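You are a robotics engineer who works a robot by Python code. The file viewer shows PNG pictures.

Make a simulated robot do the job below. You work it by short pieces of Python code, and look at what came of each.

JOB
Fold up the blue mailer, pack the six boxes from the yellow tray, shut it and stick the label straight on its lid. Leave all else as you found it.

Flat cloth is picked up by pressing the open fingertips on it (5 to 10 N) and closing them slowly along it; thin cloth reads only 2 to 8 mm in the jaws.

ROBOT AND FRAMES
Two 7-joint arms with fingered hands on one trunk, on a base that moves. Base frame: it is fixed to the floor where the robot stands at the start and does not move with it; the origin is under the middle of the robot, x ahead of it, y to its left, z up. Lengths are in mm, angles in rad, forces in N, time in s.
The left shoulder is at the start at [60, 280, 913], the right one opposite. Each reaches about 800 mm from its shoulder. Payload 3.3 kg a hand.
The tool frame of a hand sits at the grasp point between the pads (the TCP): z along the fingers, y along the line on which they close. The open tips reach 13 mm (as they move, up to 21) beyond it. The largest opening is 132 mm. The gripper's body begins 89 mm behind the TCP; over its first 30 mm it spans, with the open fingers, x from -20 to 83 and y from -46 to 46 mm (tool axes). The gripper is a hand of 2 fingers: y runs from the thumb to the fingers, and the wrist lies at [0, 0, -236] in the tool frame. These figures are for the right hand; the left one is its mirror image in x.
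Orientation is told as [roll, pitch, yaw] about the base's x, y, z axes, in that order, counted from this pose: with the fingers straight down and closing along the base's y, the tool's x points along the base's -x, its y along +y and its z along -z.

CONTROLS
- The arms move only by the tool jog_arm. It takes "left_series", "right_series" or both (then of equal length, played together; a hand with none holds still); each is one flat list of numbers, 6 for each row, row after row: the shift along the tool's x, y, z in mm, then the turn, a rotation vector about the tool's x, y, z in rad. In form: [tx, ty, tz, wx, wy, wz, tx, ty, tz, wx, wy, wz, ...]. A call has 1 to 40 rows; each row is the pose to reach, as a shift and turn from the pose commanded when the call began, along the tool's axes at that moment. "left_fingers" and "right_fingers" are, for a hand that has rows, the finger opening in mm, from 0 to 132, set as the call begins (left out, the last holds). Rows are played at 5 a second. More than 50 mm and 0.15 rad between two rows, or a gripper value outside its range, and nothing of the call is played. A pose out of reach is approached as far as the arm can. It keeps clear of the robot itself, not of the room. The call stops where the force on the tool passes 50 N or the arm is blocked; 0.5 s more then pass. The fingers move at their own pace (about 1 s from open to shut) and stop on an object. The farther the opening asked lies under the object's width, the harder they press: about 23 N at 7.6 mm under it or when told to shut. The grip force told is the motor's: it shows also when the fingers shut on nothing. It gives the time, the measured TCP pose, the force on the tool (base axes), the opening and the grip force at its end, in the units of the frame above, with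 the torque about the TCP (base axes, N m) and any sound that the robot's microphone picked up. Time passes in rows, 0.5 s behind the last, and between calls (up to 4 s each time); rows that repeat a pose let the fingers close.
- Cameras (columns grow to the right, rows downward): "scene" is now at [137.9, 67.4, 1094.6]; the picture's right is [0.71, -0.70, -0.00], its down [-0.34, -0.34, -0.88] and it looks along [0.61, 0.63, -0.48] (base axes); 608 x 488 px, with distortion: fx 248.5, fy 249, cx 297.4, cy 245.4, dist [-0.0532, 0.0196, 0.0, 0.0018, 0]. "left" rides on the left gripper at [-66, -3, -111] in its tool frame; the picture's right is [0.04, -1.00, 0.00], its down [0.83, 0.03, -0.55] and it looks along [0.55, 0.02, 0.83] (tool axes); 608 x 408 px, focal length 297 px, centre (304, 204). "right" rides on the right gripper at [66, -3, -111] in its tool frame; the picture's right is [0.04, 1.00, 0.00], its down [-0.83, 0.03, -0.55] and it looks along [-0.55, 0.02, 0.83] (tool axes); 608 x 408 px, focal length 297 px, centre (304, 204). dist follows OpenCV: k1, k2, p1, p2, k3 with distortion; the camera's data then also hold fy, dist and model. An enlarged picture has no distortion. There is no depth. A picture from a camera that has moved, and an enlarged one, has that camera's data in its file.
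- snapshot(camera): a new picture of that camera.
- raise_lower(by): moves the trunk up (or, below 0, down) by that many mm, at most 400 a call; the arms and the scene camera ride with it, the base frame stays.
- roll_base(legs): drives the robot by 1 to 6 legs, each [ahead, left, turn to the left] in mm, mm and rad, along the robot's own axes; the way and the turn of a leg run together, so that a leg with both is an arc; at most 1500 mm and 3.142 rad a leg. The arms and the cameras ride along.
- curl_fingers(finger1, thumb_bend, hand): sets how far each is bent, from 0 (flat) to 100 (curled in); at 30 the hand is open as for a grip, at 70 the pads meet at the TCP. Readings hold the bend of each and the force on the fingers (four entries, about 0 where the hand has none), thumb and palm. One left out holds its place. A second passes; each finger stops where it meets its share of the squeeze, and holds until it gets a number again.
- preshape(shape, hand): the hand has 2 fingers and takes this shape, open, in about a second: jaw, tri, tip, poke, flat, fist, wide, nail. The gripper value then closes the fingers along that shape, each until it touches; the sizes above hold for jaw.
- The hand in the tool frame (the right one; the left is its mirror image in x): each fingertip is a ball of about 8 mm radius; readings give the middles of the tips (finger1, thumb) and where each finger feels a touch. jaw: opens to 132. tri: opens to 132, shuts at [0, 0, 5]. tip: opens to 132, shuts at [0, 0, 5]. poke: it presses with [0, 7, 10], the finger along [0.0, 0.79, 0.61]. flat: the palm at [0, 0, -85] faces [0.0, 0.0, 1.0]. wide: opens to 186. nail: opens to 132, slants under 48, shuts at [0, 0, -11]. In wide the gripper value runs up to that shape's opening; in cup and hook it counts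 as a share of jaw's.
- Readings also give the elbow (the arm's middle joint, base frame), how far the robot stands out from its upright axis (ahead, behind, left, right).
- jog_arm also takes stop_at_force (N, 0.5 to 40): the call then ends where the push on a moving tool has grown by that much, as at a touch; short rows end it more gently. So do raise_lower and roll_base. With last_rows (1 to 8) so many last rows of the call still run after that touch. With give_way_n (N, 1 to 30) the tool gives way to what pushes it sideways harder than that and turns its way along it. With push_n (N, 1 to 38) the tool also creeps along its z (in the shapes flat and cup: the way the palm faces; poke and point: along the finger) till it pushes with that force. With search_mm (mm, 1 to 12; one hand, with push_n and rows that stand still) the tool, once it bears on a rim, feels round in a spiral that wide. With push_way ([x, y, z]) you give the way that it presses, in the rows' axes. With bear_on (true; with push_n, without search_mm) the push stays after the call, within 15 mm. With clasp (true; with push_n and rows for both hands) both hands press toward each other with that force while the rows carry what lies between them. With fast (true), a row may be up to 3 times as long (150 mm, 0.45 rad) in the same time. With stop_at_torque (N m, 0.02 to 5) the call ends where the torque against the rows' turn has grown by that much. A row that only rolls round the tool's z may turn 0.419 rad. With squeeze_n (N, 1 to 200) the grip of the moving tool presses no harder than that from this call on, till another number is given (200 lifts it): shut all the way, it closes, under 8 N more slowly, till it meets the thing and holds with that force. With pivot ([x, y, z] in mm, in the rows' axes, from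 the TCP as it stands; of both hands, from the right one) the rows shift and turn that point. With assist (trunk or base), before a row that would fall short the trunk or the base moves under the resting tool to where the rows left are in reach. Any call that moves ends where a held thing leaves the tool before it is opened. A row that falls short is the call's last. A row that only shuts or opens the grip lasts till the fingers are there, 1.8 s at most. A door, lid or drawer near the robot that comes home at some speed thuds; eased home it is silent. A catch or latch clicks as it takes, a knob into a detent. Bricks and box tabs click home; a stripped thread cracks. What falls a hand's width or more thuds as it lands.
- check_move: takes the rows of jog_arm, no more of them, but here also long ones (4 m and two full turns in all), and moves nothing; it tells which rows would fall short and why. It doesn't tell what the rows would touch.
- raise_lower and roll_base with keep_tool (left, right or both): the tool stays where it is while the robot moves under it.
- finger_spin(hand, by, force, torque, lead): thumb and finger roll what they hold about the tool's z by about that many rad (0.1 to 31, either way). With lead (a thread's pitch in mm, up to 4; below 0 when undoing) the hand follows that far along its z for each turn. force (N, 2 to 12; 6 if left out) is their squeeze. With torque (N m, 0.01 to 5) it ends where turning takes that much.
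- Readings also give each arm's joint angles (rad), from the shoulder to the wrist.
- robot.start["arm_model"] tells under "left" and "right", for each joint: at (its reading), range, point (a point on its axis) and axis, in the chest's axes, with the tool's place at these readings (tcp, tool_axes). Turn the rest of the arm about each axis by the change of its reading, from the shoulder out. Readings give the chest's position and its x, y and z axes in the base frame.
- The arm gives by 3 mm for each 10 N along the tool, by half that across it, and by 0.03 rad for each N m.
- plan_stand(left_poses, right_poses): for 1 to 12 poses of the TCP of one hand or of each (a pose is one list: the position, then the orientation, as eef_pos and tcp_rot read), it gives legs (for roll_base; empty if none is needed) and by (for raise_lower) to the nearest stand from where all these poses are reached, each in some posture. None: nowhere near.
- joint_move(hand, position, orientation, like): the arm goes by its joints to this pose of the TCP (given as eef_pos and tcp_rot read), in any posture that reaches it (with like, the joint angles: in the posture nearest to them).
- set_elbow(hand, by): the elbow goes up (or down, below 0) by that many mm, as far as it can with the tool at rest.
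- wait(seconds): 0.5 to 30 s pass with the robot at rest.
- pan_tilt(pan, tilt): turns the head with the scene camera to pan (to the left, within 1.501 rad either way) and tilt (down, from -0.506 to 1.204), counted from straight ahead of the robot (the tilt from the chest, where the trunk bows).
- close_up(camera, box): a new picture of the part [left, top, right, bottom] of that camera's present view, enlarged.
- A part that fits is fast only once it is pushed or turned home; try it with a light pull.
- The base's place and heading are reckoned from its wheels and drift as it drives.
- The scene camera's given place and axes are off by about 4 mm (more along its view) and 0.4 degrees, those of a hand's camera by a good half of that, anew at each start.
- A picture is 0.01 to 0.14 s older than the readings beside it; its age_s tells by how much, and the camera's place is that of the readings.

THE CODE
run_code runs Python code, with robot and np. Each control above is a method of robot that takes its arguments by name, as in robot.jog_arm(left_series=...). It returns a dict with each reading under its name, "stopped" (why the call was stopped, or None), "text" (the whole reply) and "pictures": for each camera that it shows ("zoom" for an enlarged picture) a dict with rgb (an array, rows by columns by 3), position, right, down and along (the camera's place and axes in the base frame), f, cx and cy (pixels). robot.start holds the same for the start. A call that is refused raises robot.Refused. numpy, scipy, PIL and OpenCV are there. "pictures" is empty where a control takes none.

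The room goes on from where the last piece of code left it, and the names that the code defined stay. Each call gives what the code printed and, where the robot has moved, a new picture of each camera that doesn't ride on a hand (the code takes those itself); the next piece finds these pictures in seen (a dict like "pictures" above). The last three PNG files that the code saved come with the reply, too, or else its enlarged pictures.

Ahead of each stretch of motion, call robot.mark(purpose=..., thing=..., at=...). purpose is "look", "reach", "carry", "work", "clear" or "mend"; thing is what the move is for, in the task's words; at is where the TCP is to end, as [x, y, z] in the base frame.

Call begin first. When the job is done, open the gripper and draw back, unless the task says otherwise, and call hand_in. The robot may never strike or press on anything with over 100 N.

Request:
begin()

```text
The code runs in /workdir/runs/start0.
time_s: 0.0
left_eef_pos: [169.2, 226.3, 1000.7]
left_tcp_rot: [-0.003, 0.0, -0.001]
left_force: [-0.2, 0.3, -0.2]
left_moment: [0.02, 0.01, 0.0]
left_gripper_width: 132.0
left_grip_force: 0.1
left_shape: jaw
left_bend: [30.0, 30.0]
left_finger forces: [0.0, 0.0, 0.0, 0.1, 0.1, 0.1]
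left_fingertips: [[0.4, 74.1, 5.3], [0.3, -74.8, 5.1]]
left_joint angles: [0.197, 2.56, 0.841, 1.932, 1.328, 1.957, 0.67]
left_elbow: [77.5, 422.2, 1169.6]
right_eef_pos: [279.8, 44.2, 967.5]
right_tcp_rot: [0.0, 0.001, 0.0]
right_force: [-0.3, 0.9, -0.6]
right_moment: [0.01, 0.01, 0.01]
right_gripper_width: 131.8
right_grip_force: 0.0
right_shape: jaw
right_bend: [30.0, 30.0]
right_finger forces: [0.0, 0.1, 0.0, 0.0, 0.0, 0.0]
right_fingertips: [[-0.2, 74.1, 4.6], [0.7, -74.5, 5.3]]
right_joint angles: [2.733, -0.318, -2.002, 0.908, 1.306, 2.004, -2.313]
right_elbow: [220.5, -163.4, 1127.6]
trunk travel left (down, up): [-197.0, 564.0]
robot x, y, heading: [1.4, 4.4, -0.0]
stands out: [385.0, 280.0, 497.0, 344.0]
chest position: [42.7, 2.4, 916.6]
chest axes: [[0.981, -0.0003, -0.194], [0.0, 1.0, -0.0016], [0.194, 0.0016, 0.981]]
head pan, tilt: [0.794, 0.499]
at 0 s; pictures: scene
```

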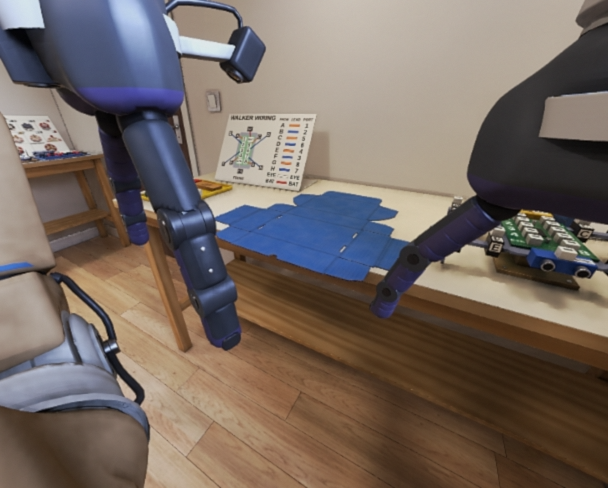

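```python
import json
from PIL import Image
print(robot.start.keys())
for k,v in robot.start.items():
    if k not in ('pictures','text'): print(k, v)
for k,p in robot.start['pictures'].items():
    print(k,{a:b for a,b in p.items() if a!='rgb'})
print([m for m in dir(robot) if not m.startswith('_')])
r=robot.close_up(camera='scene',box=[160,100,460,320])
print(r['text'])
print({a:b for a,b in r['pictures']['zoom'].items() if a!='rgb'})
Image.fromarray(r['pictures']['zoom']['rgb']).save('z.png')
for c in ('left','right'):
    r=robot.snapshot(camera=c)
    print(r['text'])
    Image.fromarray(r['pictures'][c]['rgb']).save(c+'.png')
```

```text
dict_keys(['stopped', 'text', 'time_s', 'left_eef_pos', 'left_tcp_rot', 'left_force', 'left_moment', 'left_gripper_width', 'left_grip_force', 'left_shape', 'left_bend', 'left_finger forces', 'left_fingertips', 'left_joint angles', 'left_elbow', 'right_eef_pos', 'right_tcp_rot', 'right_force', 'right_moment', 'right_gripper_width', 'right_grip_force', 'right_shape', 'right_bend', 'right_finger forces', 'right_fingertips', 'right_joint angles', 'right_elbow', 'trunk travel left (down, up)', 'robot x, y, heading', 'stands out', 'chest position', 'chest axes', 'head pan, tilt', 'pictures', 'arm_model'])
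stopped None
time_s 0.0
left_eef_pos [169.2, 226.3, 1000.7]
left_tcp_rot [-0.003, 0.0, -0.001]
left_force [-0.2, 0.3, -0.2]
left_moment [0.02, 0.01, 0.0]
left_gripper_width 132.0
left_grip_force 0.1
left_shape jaw
left_bend [30.0, 30.0]
left_finger forces [0.0, 0.0, 0.0, 0.1, 0.1, 0.1]
left_fingertips [[0.4, 74.1, 5.3], [0.3, -74.8, 5.1]]
left_joint angles [0.197, 2.56, 0.841, 1.932, 1.328, 1.957, 0.67]
left_elbow [77.5, 422.2, 1169.6]
right_eef_pos [279.8, 44.2, 967.5]
right_tcp_rot [0.0, 0.001, 0.0]
right_force [-0.3, 0.9, -0.6]
right_moment [0.01, 0.01, 0.01]
right_gripper_width 131.8
right_grip_force 0.0
right_shape jaw
right_bend [30.0, 30.0]
right_finger forces [0.0, 0.1, 0.0, 0.0, 0.0, 0.0]
right_fingertips [[-0.2, 74.1, 4.6], [0.7, -74.5, 5.3]]
right_joint angles [2.733, -0.318, -2.002, 0.908, 1.306, 2.004, -2.313]
right_elbow [220.5, -163.4, 1127.6]
trunk travel left (down, up) [-197.0, 564.0]
robot x, y, heading [1.4, 4.4, -0.0]
stands out [385.0, 280.0, 497.0, 344.0]
chest position [42.7, 2.4, 916.6]
chest axes [[0.981, -0.0003, -0.194], [0.0, 1.0, -0.0016], [0.194, 0.0016, 0.981]]
head pan, tilt [0.794, 0.499]
arm_model {'left': {'at': [0.19687, 2.55987, 0.84125, 1.93138, 1.32872, 1.95582, 0.66951], 'range': [[-1.15192, 2.96706], [-0.40143, 2.56563], [-2.56563, 2.56563], [0.03491, 2.51327], [-1.46608, 1.46608], [-2.00713, 2.00713], [-3.00197, 3.00197]], 'point': [[17.0, 212.7, 0.9], [16.9, 278.8, 1.0], [2.4, 326.7, 72.6], [-15.3, 420.7, 254.7], [103.7, 275.2, 323.2], [58.5, 223.7, 341.2], [69.3, 223.8, 287.3]], 'axis': [[0.0003, -1.0, -0.0016], [0.9801, 0.0, 0.1987], [0.1662, -0.5482, -0.8197], [0.8032, 0.5575, -0.21], [-0.0464, -0.2929, -0.955], [0.7692, -0.6205, 0.1529], [-0.1964, -0.0018, 0.9805]], 'slides': [False, False, False, False, False, False, False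], 'tcp': [105.0, 224.1, 109.5], 'tool_axes': [[-0.9805, -0.0001, -0.1964], [-0.0004, 1.0, 0.0017], [0.1964, 0.0018, -0.9805]]}, 'right': {'at': [2.73388, -0.31695, -2.00242, 0.90757, 1.30498, 2.00346, -2.31326], 'range': [[-1.15192, 2.96706], [-0.40143, 2.56563], [-2.56563, 2.56563], [0.03491, 2.51327], [-1.46608, 1.46608], [-2.00713, 2.00713], [-3.00197, 3.00197]], 'point': [[17.1, -215.6, 0.2], [17.1, -281.7, 0.1], [49.8, -254.6, 76.4], [133.7, -166.8, 242.6], [225.5, -2.3, 309.9], [173.2, 41.0, 330.0], [183.9, 41.2, 276.1]], 'axis': [[0.0003, -1.0, -0.0016], [0.9193, 0.0009, -0.3936], [0.3739, 0.3104, 0.874], [-0.8864, 0.3969, 0.2383], [0.1267, -0.2872, 0.9495], [-0.6625, -0.7369, -0.1345], [0.1946, 0.0041, -0.9809]], 'slides': [False, False, False, False, False, False, False], 'tcp': [219.2, 41.9, 98.2], 'tool_axes': [[-0.9809, -0.0002, -0.1946], [-0.0009, 1.0, 0.0039], [0.1946, 0.0041, -0.9809]]}}
scene {'position': array([ 137.9,   67.4, 1094.6]), 'right': array([ 0.7134, -0.7008, -0.0011]), 'down': array([-0.3377, -0.3424, -0.8768]), 'along': array([ 0.614 ,  0.6259, -0.4809]), 'f': 248.5, 'cx': 297.4, 'cy': 245.4, 'fy': 249.0, 'dist': array([-0.0532,  0.0196,  0.    ,  0.0018,  0.    ]), 'model': 'radial', 'age_s': 0.04}
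right {'position': array([ 213.6,   41.4, 1079.5]), 'right': array([-0.0413,  0.9992,  0.0018]), 'down': array([0.8347, 0.0336, 0.5495]), 'along': array([ 0.549 ,  0.0242, -0.8354]), 'f': 296.9, 'cx': 304.0, 'cy': 204.0, 'age_s': 0.046}
left {'position': array([ 235.6,  223.9, 1110.6]), 'right': array([-0.0411, -0.9992,  0.0017]), 'down': array([-0.8318,  0.0352,  0.554 ]), 'along': array([-0.5536,  0.0213, -0.8325]), 'f': 296.9, 'cx': 304.0, 'cy': 204.0, 'age_s': 0.034}
['Refused', 'start']
1.97 times; it has an f, cx and cy of its own
{'position': array([ 137.9,   67.4, 1094.6]), 'right': array([ 0.7134, -0.7008, -0.0011]), 'down': array([-0.3377, -0.3424, -0.8768]), 'along': array([ 0.614 ,  0.6259, -0.4809]), 'f': 489.4, 'cx': 279.3, 'cy': 315.4, 'age_s': 0.04}
taken
taken
at 0 s; pictures: z.png, left.png, right.png
```

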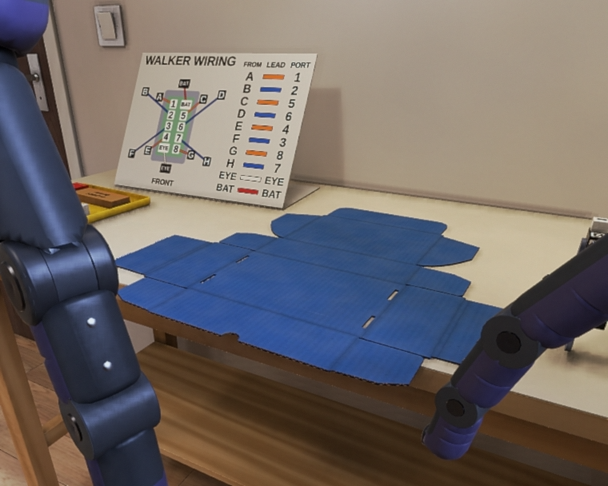

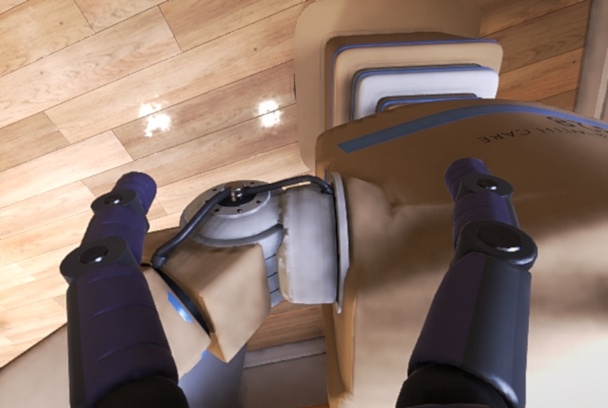

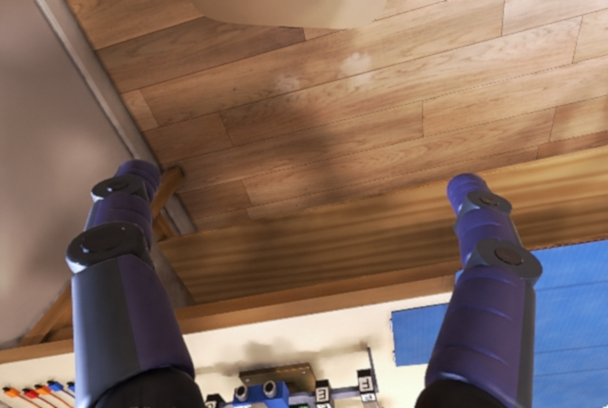

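```python
import cv2
from scipy.spatial.transform import Rotation as Rot
np.set_printoptions(precision=3,suppress=True,linewidth=150)
def ray(p,u,v):
    if 'dist' in p and p['dist'] is not None:
        K=np.array([[p['f'],0,p['cx']],[0,p.get('fy',p['f']),p['cy']],[0,0,1.]])
        x,y=cv2.undistortPoints(np.array([[[u,v]]],float),K,np.array(p['dist'],float))[0,0]
    else:
        x=(u-p['cx'])/p['f']; y=(v-p['cy'])/p.get('fy',p['f'])
    d=x*np.array(p['right'])+y*np.array(p['down'])+np.array(p['along'])
    return np.array(p['position'],float),d/np.linalg.norm(d)
def onz(p,u,v,z):
    o,d=ray(p,u,v); return o+d*(z-o[2])/d[2]
def proj(p,X):
    X=np.array(X,float)-p['position']
    x,y,z=X@p['right'],X@p['down'],X@p['along']
    x/=z;y/=z
    if 'dist' in p and p['dist'] is not None:
        k1,k2,p1,p2,k3=p['dist']; r2=x*x+y*y; s=1+k1*r2+k2*r2*r2+k3*r2**3
        x,y=x*s+2*p1*x*y+p2*(r2+2*x*x), y*s+p1*(r2+2*y*y)+2*p2*x*y
    return np.array([p['cx']+p['f']*x,p['cy']+p.get('fy',p['f'])*y])
def tri(*obs):
    A=np.zeros((3,3));b=np.zeros(3);rs=[]
    for p,u,v in obs:
        o,d=ray(p,u,v);M=np.eye(3)-np.outer(d,d);A+=M;b+=M@o;rs.append((o,M))
    X=np.linalg.solve(A,b)
    return X,[round(float(np.linalg.norm(M@(X-o))),1) for o,M in rs]
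def zoom(cam,box,name=None):
    p=robot.close_up(camera=cam,box=[int(b) for b in box])['pictures']['zoom']
    if name: Image.fromarray(p['rgb']).save(name)
    return p
def snap(cam,name=None):
    p=robot.snapshot(camera=cam)['pictures'][cam]
    if name: Image.fromarray(p['rgb']).save(name)
    return p
S0=robot.start['pictures']['scene']
za=zoom('scene',[340,190,440,290],'a.png')
zb=zoom('right',[370,230,608,408],'b.png')
zc=zoom('scene',[130,140,280,260],'c.png')
```

```text
at 0 s; pictures: a.png, b.png, c.png
```

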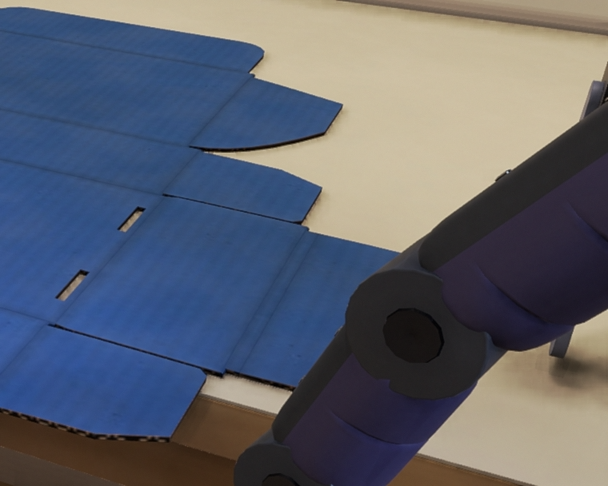

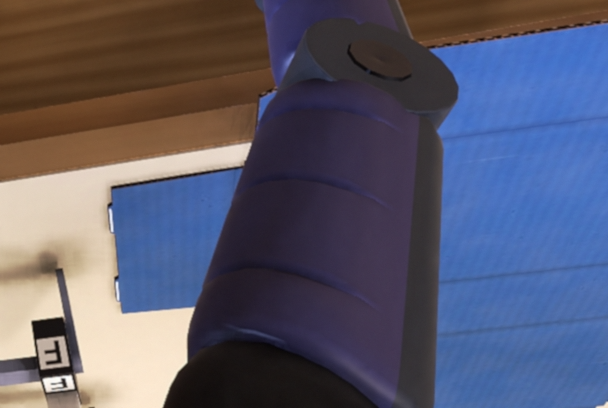

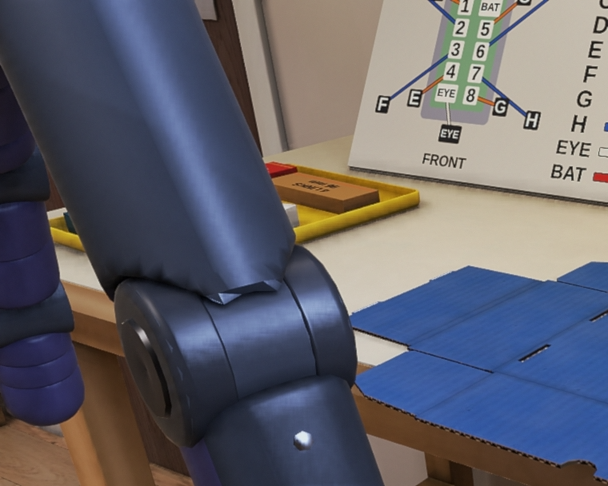

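```python
print(tri((za,169,437),(zb,259,95)))
print(tri((za,556,357),(zb,59,268)))
for z in (780,800,820,840):
    print(z,[onz(S0,*uv,z).round(0) for uv in [(217,240),(363,281),(330,191),(382,198)]], onz(za,169,437,z), onz(zb,259,95,z))
```

```text
(array([482.861, 245.938, 815.784]), [2.5, 2.5])
(array([660.199, 164.193, 810.462]), [1.5, 1.5])
780 [array([403., 655., 780.]), array([529., 270., 780.]), array([989., 730., 780.]), array([1065.,  521.,  780.])] [530.586 271.913 780.   ] [516.427 270.367 780.   ]
800 [array([386., 618., 800.]), array([504., 257., 800.]), array([935., 688., 800.]), array([1006.,  492.,  800.])] [505.622 258.911 800.   ] [496.205 255.077 800.   ]
820 [array([369., 580., 820.]), array([479., 244., 820.]), array([881., 646., 820.]), array([947., 463., 820.])] [480.658 245.91  820.   ] [475.982 239.787 820.   ]
840 [array([352., 543., 840.]), array([454., 231., 840.]), array([827., 604., 840.]), array([888., 434., 840.])] [455.693 232.908 840.   ] [455.76  224.497 840.   ]
at 0 s; pictures: none, as the robot has not moved
```

```python
def projN(p,X):
    X=X-np.array(p['position'])
    x,y,z=X@p['right'],X@p['down'],X@p['along']
    z=np.where(z>1,z,1e-6);x=x/z;y=y/z
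    if 'dist' in p and p['dist'] is not None:
        k1,k2,p1,p2,k3=p['dist']; r2=np.minimum(x*x+y*y,10); s=1+k1*r2+k2*r2*r2+k3*r2**3
        x,y=x*s+2*p1*x*y+p2*(r2+2*x*x), y*s+p1*(r2+2*y*y)+2*p2*x*y
    return np.stack([p['cx']+p['f']*x,p['cy']+p.get('fy',p['f'])*y],-1)
def topview(p,z,xr,yr,s=1.0,name=None,grid=50):
    xs=np.arange(xr[1],xr[0],-1/s); ys=np.arange(yr[1],yr[0],-1/s)
    XX,YY=np.meshgrid(xs,ys,indexing='ij')
    uv=projN(p,np.stack([XX,YY,np.full_like(XX,z)],-1)).astype(np.float32)
    im=cv2.remap(np.ascontiguousarray(p['rgb']),uv[...,0],uv[...,1],cv2.INTER_CUBIC)
    if grid:
        for x in range(int(np.ceil(xr[0]/grid)*grid),int(xr[1]),grid):
            r=int((xr[1]-x)*s); cv2.line(im,(0,r),(8,r),(255,0,0),1); cv2.putText(im,str(x),(9,r+4),0,0.35,(255,0,0),1)
            for y in range(int(np.ceil(yr[0]/grid)*grid),int(yr[1]),grid):
                cv2.circle(im,(int((yr[1]-y)*s),r),1,(255,0,0),-1)
        for y in range(int(np.ceil(yr[0]/grid)*grid),int(yr[1]),grid):
            c=int((yr[1]-y)*s); cv2.putText(im,str(y),(c-10,10),0,0.35,(255,0,0),1)
    if name: Image.fromarray(im).save(name)
    return im
zs=zoom('scene',[120,120,460,330])
_=topview(zs,815,(200,1200),(0,1300),0.8,'top.png',100)
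zoom('scene',[408,150,608,350],'b.png');
zoom('scene',[0,60,250,300],'c.png');
```

```text
at 0 s; pictures: top.png, b.png, c.png
```

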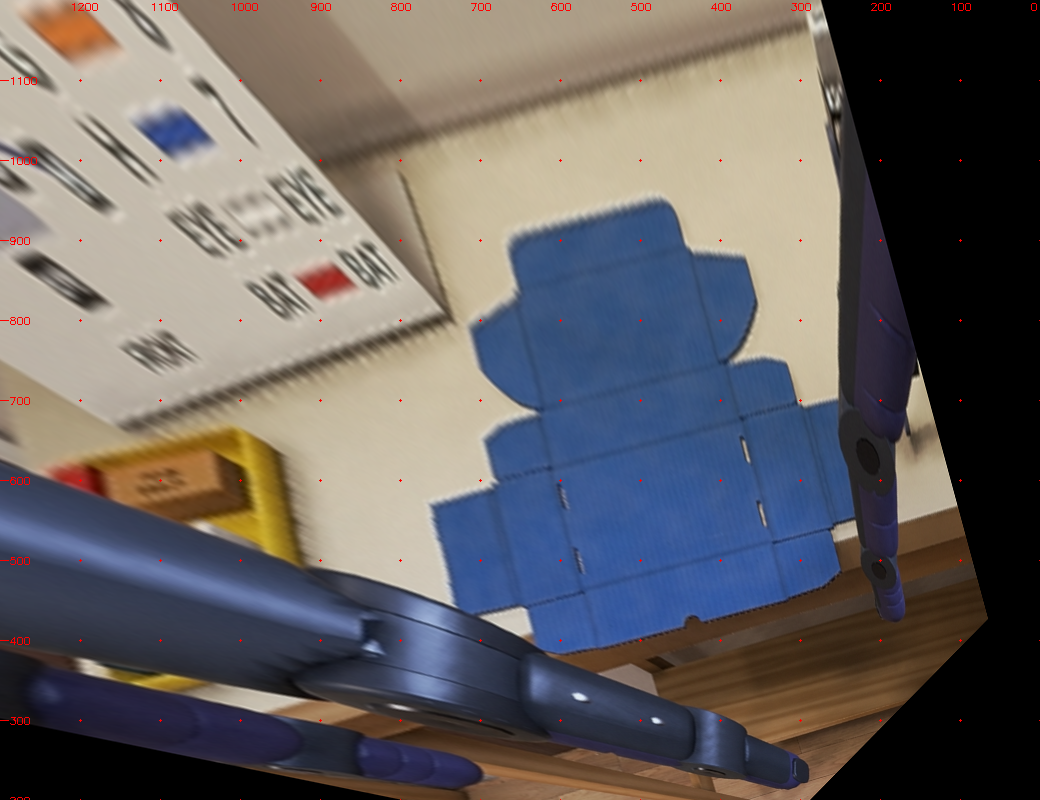

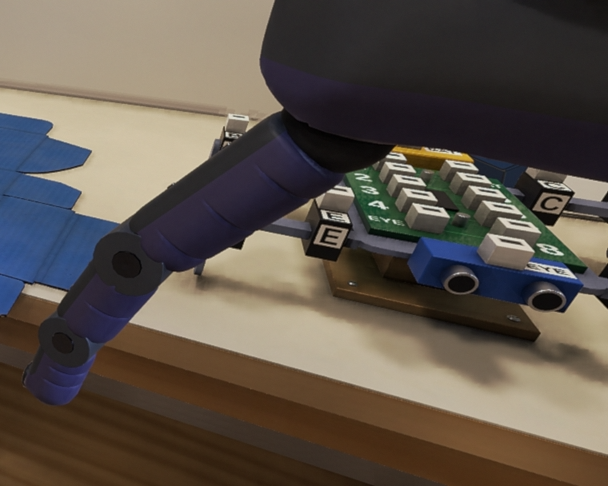

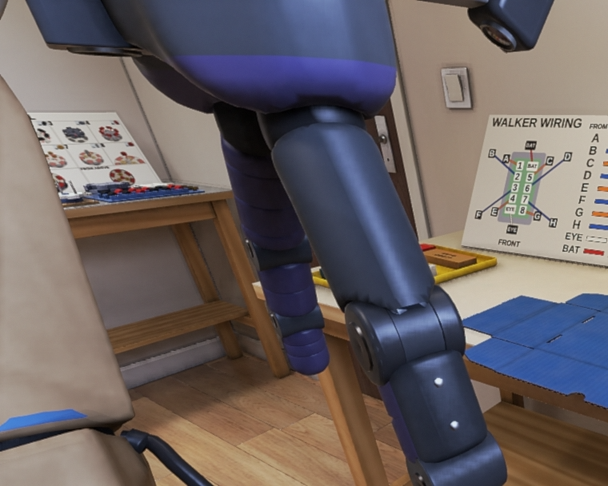

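```python
R0=snap('right');L0=snap('left')
for z in (0,100,200,300):
    print(z,onz(R0,290,28,z),onz(R0,195,0,z),onz(R0,385,0,z),onz(L0,296,10,z),onz(L0,300,160,z))
# shelf front edge lines
for z in (150,200,250,300,350):
    print('shelf',z,onz(R0,165,240,z).round(),onz(R0,608,148,z).round(),onz(S0,200,310,z).round(),onz(S0,560,480,z).round())
print('leg foot',onz(S0,185,350,0))
print('edge', onz(R0,0,349,815),onz(R0,440,294,815),onz(S0,420,288,815),onz(S0,608,340,815), onz(S0,147,208,815))
zoom('right',[150,0,450,200],'a.png');zoom('left',[260,0,560,200],'b.png');
```

```text
0 [265.793   1.581   0.   ] [ 205.274 -283.903    0.   ] [181.735 285.096   0.   ] [227.252 247.351   0.   ] [-286.262  259.776    0.   ]
100 [260.958   5.269 100.   ] [ 206.046 -253.768  100.   ] [184.687 262.521 100.   ] [228.004 245.239 100.   ] [-239.273  256.546  100.   ]
200 [256.123   8.958 200.   ] [ 206.817 -223.634  200.   ] [187.639 239.946 200.   ] [228.755 243.128 200.   ] [-192.284  253.315  200.   ]
300 [251.288  12.647 300.   ] [ 207.588 -193.499  300.   ] [190.591 217.372 300.   ] [229.507 241.016 300.   ] [-145.295  250.085  300.   ]
shelf 150 [1022. -489.  150.] [ 560. 1074.  150.] [ 459. 1150.  150.] [ 890. -259.  150.]
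shelf 200 [ 979. -461.  200.] [ 541. 1018.  200.] [ 442. 1092.  200.] [ 850. -242.  200.]
shelf 250 [ 935. -432.  250.] [523. 963. 250.] [ 425. 1035.  250.] [ 811. -224.  250.]
shelf 300 [ 892. -404.  300.] [504. 907. 300.] [408. 978. 300.] [ 771. -207.  300.]
shelf 350 [ 848. -375.  350.] [485. 852. 350.] [391. 920. 350.] [ 731. -190.  350.]
leg foot [ 316.388 1094.129    0.   ]
edge [ 678.056 -415.407  815.   ] [523.675 236.244 815.   ] [540.277 163.319 815.   ] [611.322 -70.361 815.   ] [319.366 966.647 815.   ]
at 0 s; pictures: a.png, b.png
```

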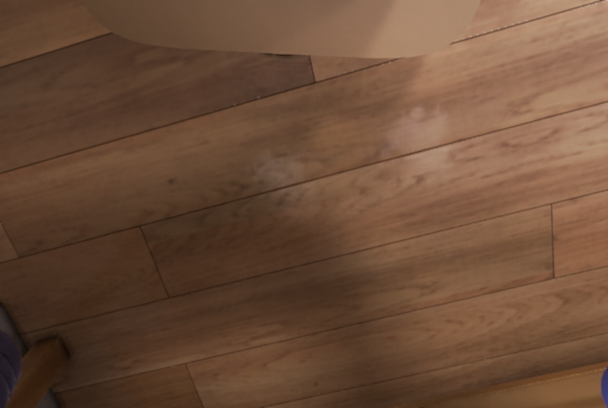

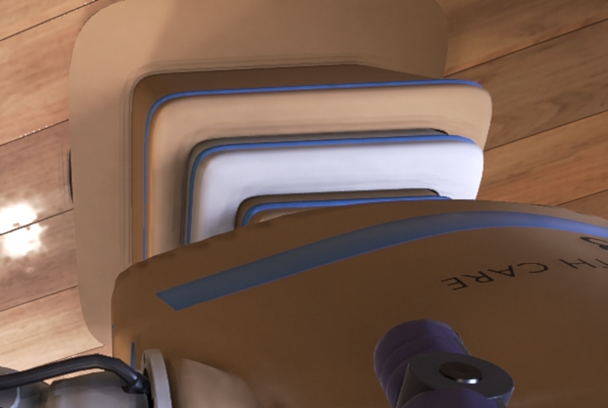

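```python
from scipy.optimize import least_squares
AM=robot.start['arm_model']
R00=np.diag([-1.,1,-1])
def rpy2R(r): return Rot.from_euler('xyz',r).as_matrix()@R00
def R2rpy(R): return Rot.from_matrix(R@R00.T).as_euler('xyz')
def rv(v): return Rot.from_rotvec(np.array(v,float)).as_matrix()
def Rz(a): return rv([0,0,a])
def Ry(a): return rv([0,a,0])
def Rx(a): return rv([a,0,0])
def rod(k,a):
    K=np.array([[0,-k[2],k[1]],[k[2],0,-k[0]],[-k[1],k[0],0]]);return np.eye(3)+np.sin(a)*K+(1-np.cos(a))*K@K
_AM={h:(np.array(AM[h]['at']),np.array(AM[h]['point']),np.array(AM[h]['axis'])/np.linalg.norm(AM[h]['axis'],axis=1)[:,None],np.array(AM[h]['tcp']),np.array(AM[h]['tool_axes']).T,np.array(AM[h]['range'])) for h in AM}
def fk(h,q,pts=False):
    at,P,A,tcp,TA,_=_AM[h];R=np.eye(3);t=np.zeros(3);out=[]
    for i in range(7):
        out.append(R@P[i]+t)
        Ri=rod(A[i],q[i]-at[i]); t=R@(P[i]-Ri@P[i])+t; R=R@Ri
    return (R@tcp+t,R@TA,np.array(out)) if pts else (R@tcp+t,R@TA)
def ik(h,p,R,q0,w=1.0):
    rg=_AM[h][5]; q0=np.clip(np.array(q0,float),rg[:,0]+0.03,rg[:,1]-0.03)
    def f(q):
        a,B=fk(h,q); return np.r_[a-p,200*Rot.from_matrix(B@R.T).as_rotvec(),w*(q-q0)]
    s=least_squares(f,q0,bounds=(rg[:,0]+0.02,rg[:,1]-0.02),max_nfev=60)
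    return s.x,np.linalg.norm(s.fun[:6])
for h in ('left','right'):
    a,B,P=fk(h,np.zeros(7),True);print(h,a,R2rpy(B),'\n',P)
qL=[0.3,0.5,0,1.4,0,0,0];qR=[0.3,0.5,0,1.4,0,0,0]
for h in ('left','right'):
    a,B,P=fk(h,qL,True);print(h,a,B[:,2],B[:,1],P[3])
print(robot.plan_stand(left_poses=[[568,470,830,0,0,0.257]],right_poses=[[568,470,830,0,0,0.257]]))
```

```text
left [  19.435  279.899 -795.284] [ 0.003  0.001 -1.571] 
 [[  17.     212.7      0.9  ]
 [  16.9    278.8      1.016]
 [  17.191  278.917  -86.34 ]
 [  46.149  279.282 -289.985]
 [  18.465  279.491 -488.119]
 [  18.686  279.653 -558.965]
 [  18.868  279.728 -613.936]]
right [  19.677 -280.479 -796.268] [ 0.003  0.002 -1.57 ] 
 [[  17.1   -215.6      0.2  ]
 [  17.14  -281.7      0.097]
 [  17.364 -281.564  -87.226]
 [  46.359 -281.301 -291.015]
 [  18.713 -280.937 -489.137]
 [  18.919 -280.856 -559.947]
 [  19.122 -280.778 -614.899]]
left [ 620.534  473.247 -182.216] [0.985 0.081 0.152] [-0.096 -0.474  0.875] [ 120.156  418.771 -234.133]
right [ 620.812 -475.42  -183.701] [ 0.985 -0.081  0.152] [-0.096  0.471  0.877] [ 120.471 -420.969 -235.538]
{'stopped': None, 'text': 'legs: [[225.0, 375.0, 0.0], [0.0, 0.0, 0.262]]\nby: 100.0', 'legs': [[225.0, 375.0, 0.0], [0.0, 0.0, 0.262]], 'by': 100.0, 'pictures': {}}
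at 0 s; pictures: scene
```

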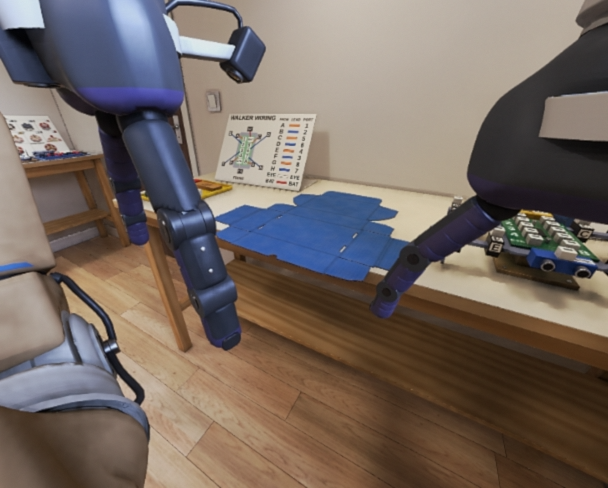

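```python
from scipy.spatial.transform import Slerp
ST=dict(robot.start)
def upd(r):
    for k,v in r.items():
        if k!='pictures': ST[k]=v
    return r
def pose(h): return np.array(ST[h+'_eef_pos'],float),rpy2R(ST[h+'_tcp_rot'])
robot.mark(purpose='reach',thing='blue mailer',at=[480,450,1010])
r=upd(robot.raise_lower(by=280))
print(r['text'])
```

```text
time_s: 3.9
left_eef_pos: [149.2, 229.2, 1290.5]
left_tcp_rot: [-0.004, -0.063, -0.001]
left_force: [1.5, -0.8, 0.6]
left_moment: [0.01, -0.01, 0.02]
left_gripper_width: 132.0
left_grip_force: 0.0
left_shape: jaw
left_bend: [30.0, 30.0]
left_finger forces: [0.0, 0.0, 0.0, 0.1, 0.0, 0.1]
left_fingertips: [[0.4, 74.1, 5.3], [0.3, -74.8, 5.1]]
left_joint angles: [0.005, 2.562, 0.883, 1.892, 1.372, 2.005, 0.728]
left_elbow: [48.2, 420.3, 1449.6]
right_eef_pos: [261.4, 46.9, 1265.4]
right_tcp_rot: [0.001, -0.065, 0.001]
right_force: [-0.2, -0.1, 0.4]
right_moment: [0.0, 0.0, -0.01]
right_gripper_width: 131.8
right_grip_force: 0.1
right_shape: jaw
right_bend: [30.0, 30.0]
right_finger forces: [0.1, 0.0, 0.0, 0.1, 0.0, 0.0]
right_fingertips: [[-0.2, 74.1, 4.6], [0.7, -74.5, 5.3]]
right_joint angles: [2.698, -0.321, -2.196, 0.892, 1.18, 1.848, -2.59]
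right_elbow: [161.6, -166.5, 1427.5]
trunk travel left (down, up): [-477.0, 284.0]
robot x, y, heading: [1.4, 4.4, -0.0]
stands out: [333.0, 280.0, 496.0, 344.0]
chest position: [8.3, 1.6, 1195.4]
chest axes: [[0.9996, 0.0, -0.0275], [0.0, 1.0, -0.0016], [0.0275, 0.0016, 0.9996]]
head pan, tilt: [0.794, 0.499]
the left hand was carried 22.0 mm aside
the right hand was carried 19.0 mm aside
at 4 s; pictures: scene
```

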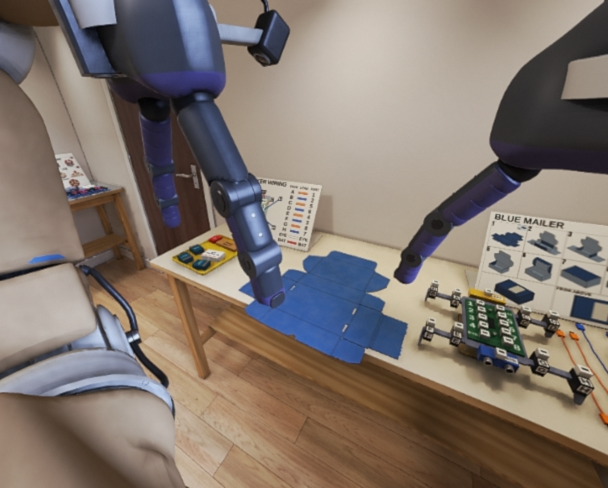

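```python
S1=seen['scene']
z1=zoom('scene',[470,205,608,335],'a.png')
z2=zoom('scene',[160,215,260,295],'b.png')
z3=zoom('scene',[230,235,420,385],'c.png')
```

```text
at 4 s; pictures: a.png, b.png, c.png
```

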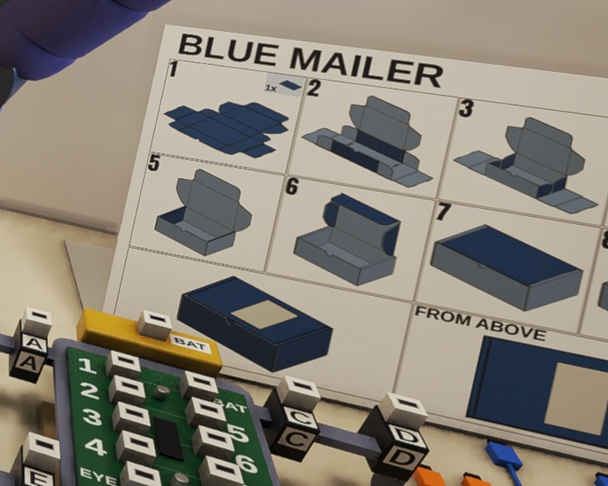

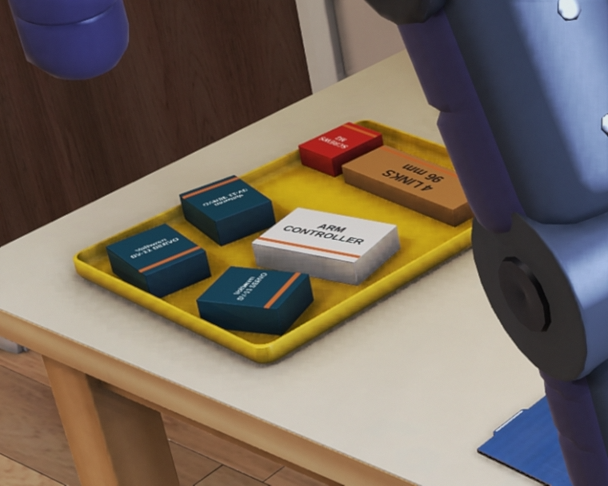

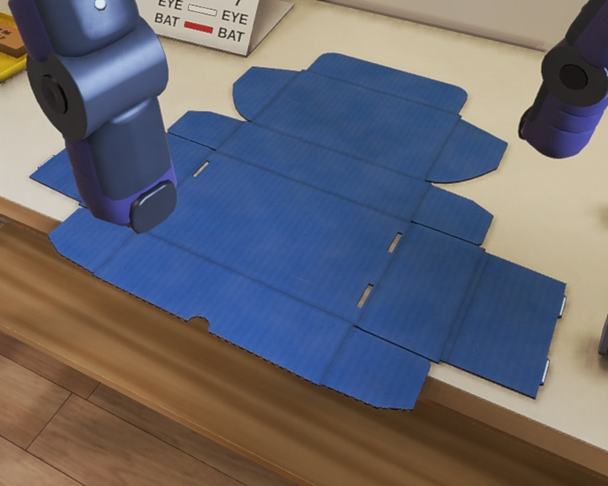

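```python
print(tri((za,169,437),(z3,414,408)))
print(tri((za,131,219),(z3,395,243)))
print(tri((za,72,285),(z3,365,296)))
print(tri((za,342,104),(z3,507,142)))
print(tri((za,322,188),(z3,493,215)))
R1=snap('right','a.png')
zr=zoom('right',[0,200,300,408],'b.png')
_=topview(S1,815,(250,1300),(-500,1400),0.6,'top.png',100)
```

```text
(array([477.329, 243.575, 822.946]), [0.5, 0.5])
(array([619.886, 357.583, 824.869]), [0.1, 0.1])
(array([542.637, 337.691, 824.94 ]), [0.1, 0.1])
(array([861.749, 362.01 , 821.051]), [0.5, 0.5])
(array([731.264, 310.361, 821.61 ]), [0.5, 0.5])
at 4 s; pictures: a.png, b.png, top.png
```

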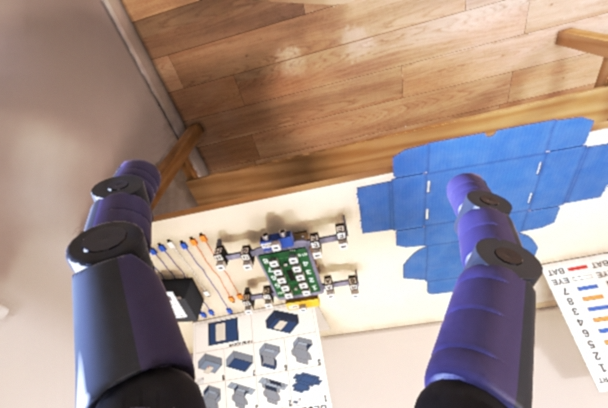

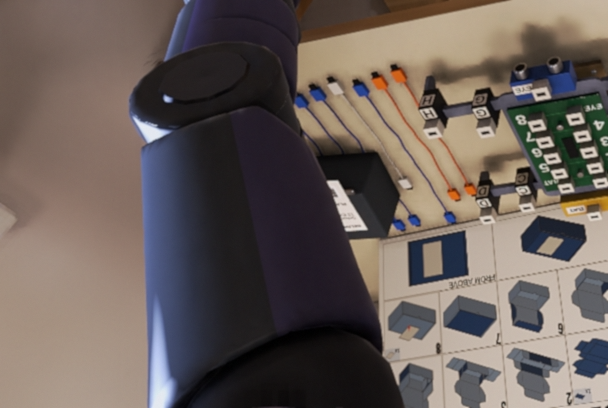

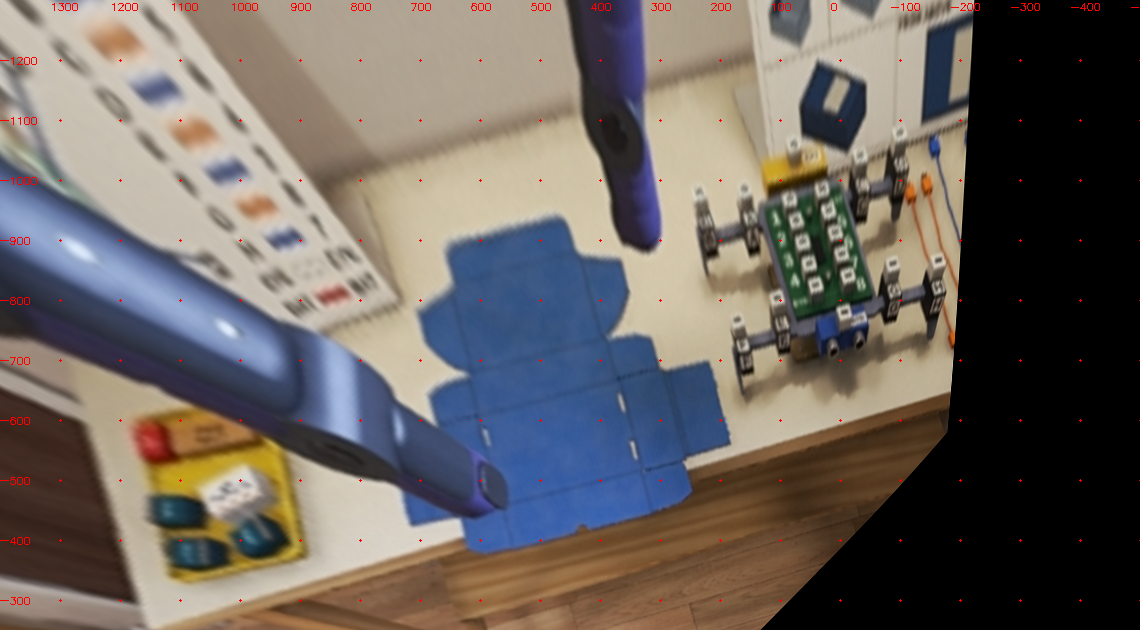

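```python
z=zoom('right',[180,300,340,408]);Image.fromarray(z['rgb'][::-1,::-1]).resize((1216,816),Image.LANCZOS).save('a.png')
zl=zoom('right',[130,260,230,330]);Image.fromarray(zl['rgb'][::-1,::-1]).save('b.png')
z=zoom('right',[340,110,608,300]);Image.fromarray(z['rgb'][::-1,::-1]).resize((1216,816),Image.LANCZOS).save('c.png')
print(onz(R1,175,305,900),onz(R1,175,305,850))
```

```text
[ 901.648 -274.738  900.   ] [ 977.556 -308.415  850.   ]
at 4 s; pictures: a.png, b.png, c.png
```

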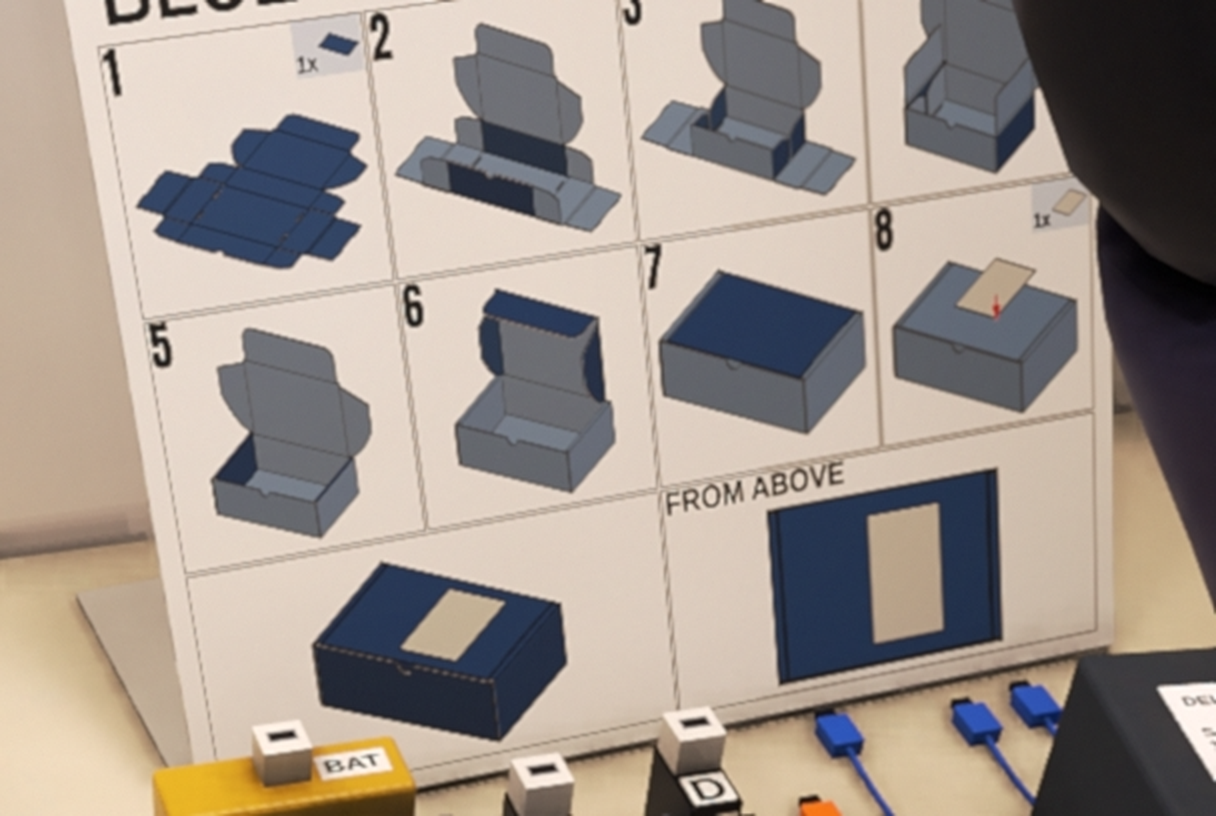

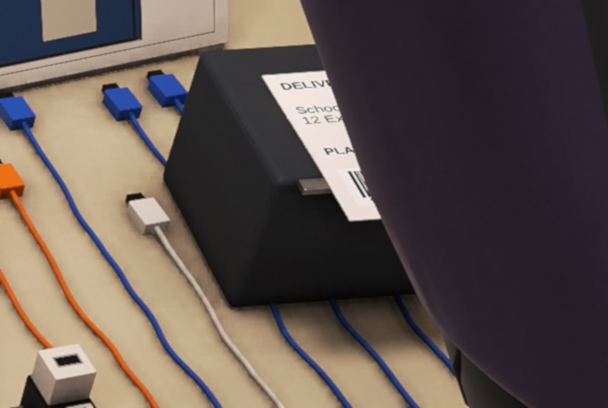

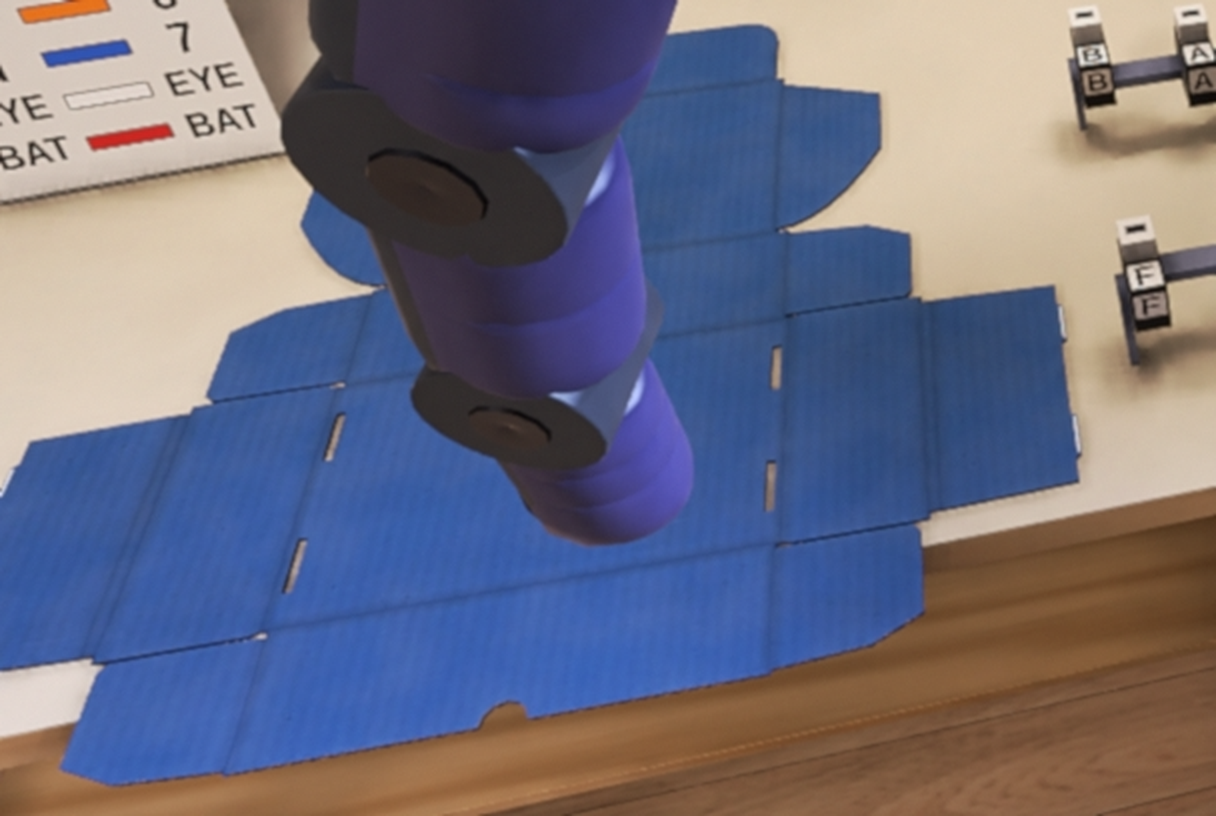

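```python
def interp(p0,R0,wps,step,rstep,counts=None):
    out=[];ns=[]
    for i,(p,R) in enumerate(wps):
        p=np.array(p,float);w=Rot.from_matrix(R@R0.T).as_rotvec()
        n=max(1,int(np.ceil(max(np.linalg.norm(p-p0)/step,np.linalg.norm(w)/rstep)-1e-6)))
        if counts is not None: n=counts[i]
        ns.append(n)
        for k in range(1,n+1): out.append((p0+(p-p0)*k/n,rv(w*k/n)@R0))
        p0,R0=p,R
    return out,ns
def torows(h,ps):
    p0,R0=pose(h);rows=[]
    for p,R in ps: rows+=list(R0.T@(p-p0))+list(Rot.from_matrix(R0.T@R).as_rotvec())
    return [round(float(x),4) for x in rows]
def plan(left=None,right=None,step=45,rstep=0.14):
    W={h:w for h,w in (('left',left),('right',right)) if w}
    P={h:interp(*pose(h),w,step,rstep) for h,w in W.items()}
    if len(W)==2:
        if len(left)==len(right):
            c=np.maximum(P['left'][1],P['right'][1]);P={h:interp(*pose(h),w,step,rstep,c) for h,w in W.items()}
        else:
            n=max(len(P[h][0]) for h in P)
            for h in P: P[h][0].extend([P[h][0][-1]]*(n-len(P[h][0])))
    return {h:P[h][0] for h in P}
def check(left=None,right=None,step=45,rstep=0.14):
    P=plan(left,right,step,rstep)
    n=len(next(iter(P.values())))
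    idx=np.unique(np.linspace(0,n-1,min(n,40)).round().astype(int))
    r=robot.check_move(**{h+'_series':torows(h,[P[h][i] for i in idx]) for h in P})
    print('check',n,'rows:',r['text']);return r
def chest(): return np.array(ST['chest position']),np.array(ST['chest axes']).T
def track(h,ps,q=None,verbose=False):
    c,C=chest();q=np.array(ST[h+'_joint angles'] if q is None else q);worst=0
    for p,R in ps:
        q,e=ik(h,C.T@(p-c),C.T@R,q);worst=max(worst,e)
        if verbose: print(q.round(2),round(e,1))
    return q,worst
robot.mark(purpose='reach',thing='blue mailer',at=[310,330,1010])
Lw=[([240,300,1170],rpy2R([0,-0.15,-0.7])),([300,340,1010],rpy2R([0,0,0]) if 0 else Ry(-0.2)@Rx(-0.3)@rpy2R([0,0,-1.57]))]
Rw=[([330,-130,1160],rpy2R([0,-0.15,0])),([330,-320,1010],Ry(-0.2)@Rx(0.15)@rpy2R([0,0,0]))]
check(Lw,Rw)
P=plan(Lw,Rw)
for h in P: print(h,track(h,P[h]))
```

```text
check 13 rows: left hand would fall short: row 1, 2, 3, 4, 5, 6, 7, 8, 9, 10, 11, 12, 13 (row 1: joint 2, 5, 6 at its end (1 is at the shoulder); short by 23.0 mm and 0.087 rad; another posture of the arm reaches the last pose; with assist the robot looks for a place from which the rows are in reach)
right hand would fall short: row 2, 3, 4, 5, 6, 7, 8, 9, 10, 11, 12, 13 (row 2: joint 3, 5 at its end (1 is at the shoulder); short by 26.0 mm and 0.017 rad; another posture of the arm reaches the last pose; with assist the robot looks for a place from which the rows are in reach)
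left fingertips at the last pose, as now bent (base frame): [[373.0, 337.0, 1024.0], [227.0, 337.0, 993.0]]
right fingertips at the last pose, as now bent (base frame): [[328.0, -249.0, 1017.0], [332.0, -395.0, 996.0]]
left (array([-0.741,  2.546, -0.614,  1.47 ,  1.23 ,  1.086, -2.982]), np.float64(145.84251291553235))
right (array([ 1.948,  0.531, -2.546,  0.899,  1.446,  1.987, -2.982]), np.float64(171.2570052895522))
at 4 s; pictures: scene
```

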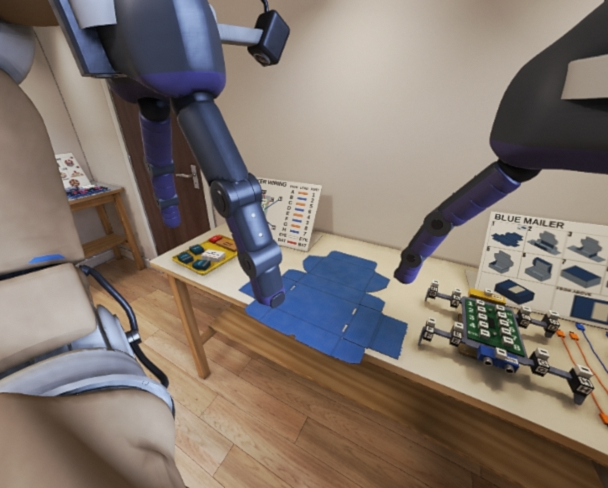

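```python
def margin(h,q):
    rg=_AM[h][5];return np.min(np.minimum(q-rg[:,0],rg[:,1]-q))
def ik_best(h,p,R,seeds=None,n=12,cc=None):
    c,C=chest() if cc is None else cc
    rg=_AM[h][5];mid=rg.mean(1);half=(rg[:,1]-rg[:,0])/2
    pc,Rc=C.T@(np.array(p)-c),C.T@R;res=[]
    rng=np.random.default_rng(0)
    for s in (seeds if seeds is not None else [mid+half*rng.uniform(-.7,.7,7) for _ in range(n)]):
        def f(q):
            a,B=fk(h,q);return np.r_[a-pc,200*Rot.from_matrix(B@Rc.T).as_rotvec(),3*((q-mid)/half)**3]
        r=least_squares(f,np.clip(s,rg[:,0]+.03,rg[:,1]-.03),bounds=(rg[:,0]+.02,rg[:,1]-.02),max_nfev=80)
        e=np.linalg.norm(r.fun[:6])
        if e<3 and not any(np.abs(r.x-x).max()<0.3 for x,_ in res): res.append((r.x,r.cost))
    res.sort(key=lambda t:t[1]);return [x for x,_ in res]
c,C=chest()
tests=[('left',[300,340,1010],Ry(-0.2)@Rx(-0.3)@rpy2R([0,0,-1.57])),
('left',[270,60,810],Rx(-0.6)@Ry(-0.6)@rpy2R([0,0,-1.57])),
('left',[413,265,825],rpy2R([0,0,0])),('left',[413,265,825],rpy2R([0,0,-3.1])),('left',[413,0,825],rpy2R([0,0,-3.1])),
('left',[600,180,825],Ry(-0.6)@rpy2R([0,0,-2.0])),
('right',[330,-320,1010],Ry(-0.2)@Rx(0.15)@rpy2R([0,0,0])),('right',[413,0,825],rpy2R([0,0,0])),('right',[413,0,825],Ry(-0.6)@rpy2R([0,0,0])),('right',[413,0,825],Rx(0.7)@rpy2R([0,0,-1.57]))]
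for h,p,R in tests:
    print(h,p,R[:,2].round(2),R[:,1].round(2))
    for q in ik_best(h,p,R,n=8)[:3]: print('   ',q.round(2),round(margin(h,q),2),'elbow',(C@fk(h,q,True)[2][3]+c).round())
```

```text
left [300, 340, 1010] [ 0.19 -0.3  -0.94] [0.98 0.   0.2 ]
    [-0.06  2.04  0.21  2.35 -0.91  0.41  2.61] 0.16 elbow [  64.  537. 1330.]
left [270, 60, 810] [ 0.56 -0.47 -0.68] [0.83 0.32 0.47]
    [-0.06  0.5  -1.16  2.33  0.59 -1.03  0.82] 0.19 elbow [ 15. 398. 928.]
    [ 1.39 -0.04 -2.36  2.32 -1.16 -1.48 -2.18] 0.2 elbow [ 305.  249. 1118.]
left [413, 265, 825] [ 0.  0. -1.] [0. 1. 0.]
    [ 1.73  0.51 -2.1   1.6  -1.1   0.1  -2.05] 0.36 elbow [ 291.  401. 1218.]
left [413, 265, 825] [ 0.  0. -1.] [ 0.04 -1.    0.  ]
    [ 1.72  0.51 -2.08  1.6  -1.12  0.1   1.12] 0.34 elbow [ 291.  402. 1215.]
left [413, 0, 825] [ 0.  0. -1.] [ 0.04 -1.    0.  ]
    [ 1.64 -0.36 -2.11  0.9  -1.15  0.37  1.36] 0.04 elbow [ 290.  155. 1193.]
    [ 0.69 -0.38 -0.65  1.15  0.44 -1.92 -1.21] 0.02 elbow [ 206.  156. 1002.]
left [600, 180, 825] [ 0.56  0.   -0.83] [ 0.75 -0.42  0.51]
    [ 0.9   0.23 -0.73  1.15 -0.81 -1.08  1.01] 0.63 elbow [ 261.  328. 1028.]
right [330, -320, 1010] [ 0.2   0.15 -0.97] [-0.03  0.99  0.15]
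    [-0.4   2.22  0.57  2.33 -0.95  0.31  1.23] 0.19 elbow [ 124. -504. 1357.]
    [ 2.39  1.1  -2.03  2.32 -1.3   0.29  1.22] 0.16 elbow [ 144. -527. 1297.]
right [413, 0, 825] [ 0.  0. -1.] [0. 1. 0.]
    [ 1.64 -0.36 -2.1   0.9  -1.15  0.37  1.32] 0.05 elbow [ 290. -156. 1193.]
    [ 0.69 -0.38 -0.64  1.16  0.38 -1.92 -1.21] 0.02 elbow [ 205. -156. 1001.]
right [413, 0, 825] [ 0.56  0.   -0.83] [0. 1. 0.]
    [ 0.63 -0.01 -1.22  1.68  0.07 -1.69 -0.42] 0.32 elbow [ 200. -252.  963.]
    [ 1.55 -0.3  -2.01  1.51 -1.31 -0.6   1.87] 0.1 elbow [ 296. -170. 1172.]
right [413, 0, 825] [ 0.    0.64 -0.76] [1. 0. 0.]
    [ 1.13  0.33 -1.33  1.37 -0.99 -0.    2.42] 0.48 elbow [ 283. -349. 1075.]
at 4 s; pictures: none, as the robot has not moved
```

```python
TH=0.254;MO=np.array([553.,456,820]);MR=Rz(TH)
def M2B(p): return MO+MR@np.array(p,float)
def B2M(p): return MR.T@(np.array(p,float)-MO)
def topM(p,z,xr,yr,s=1.0,name=None,grid=50):
    xs=np.arange(xr[1],xr[0],-1/s); ys=np.arange(yr[1],yr[0],-1/s)
    XX,YY=np.meshgrid(xs,ys,indexing='ij')
    uv=projN(p,np.stack([XX,YY,np.full_like(XX,z)],-1)@MR.T+MO).astype(np.float32)
    im=cv2.remap(np.ascontiguousarray(p['rgb']),uv[...,0],uv[...,1],cv2.INTER_CUBIC)
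    if grid:
        for x in range(int(np.ceil(xr[0]/grid)*grid),int(xr[1]),grid):
            r=int(round((xr[1]-x)*s)); cv2.putText(im,str(x),(2,r+4),0,0.4,(255,0,0),1)
            for y in range(int(np.ceil(yr[0]/grid)*grid),int(yr[1]),grid):
                cv2.circle(im,(int(round((yr[1]-y)*s)),r),1,(255,0,0),-1)
        for y in range(int(np.ceil(yr[0]/grid)*grid),int(yr[1]),grid):
            c=int(round((yr[1]-y)*s)); cv2.putText(im,str(y),(c-12,10),0,0.4,(255,0,0),1)
    if name: Image.fromarray(im).save(name)
    return im
_=topM(z3,3,(-200,400),(-350,350),1.6,'a.png')
zf=zoom('scene',[385,130,560,290],'b.png')
zg=zoom('scene',[200,170,330,310],'c.png')
```

```text
at 4 s; pictures: a.png, b.png, c.png
```

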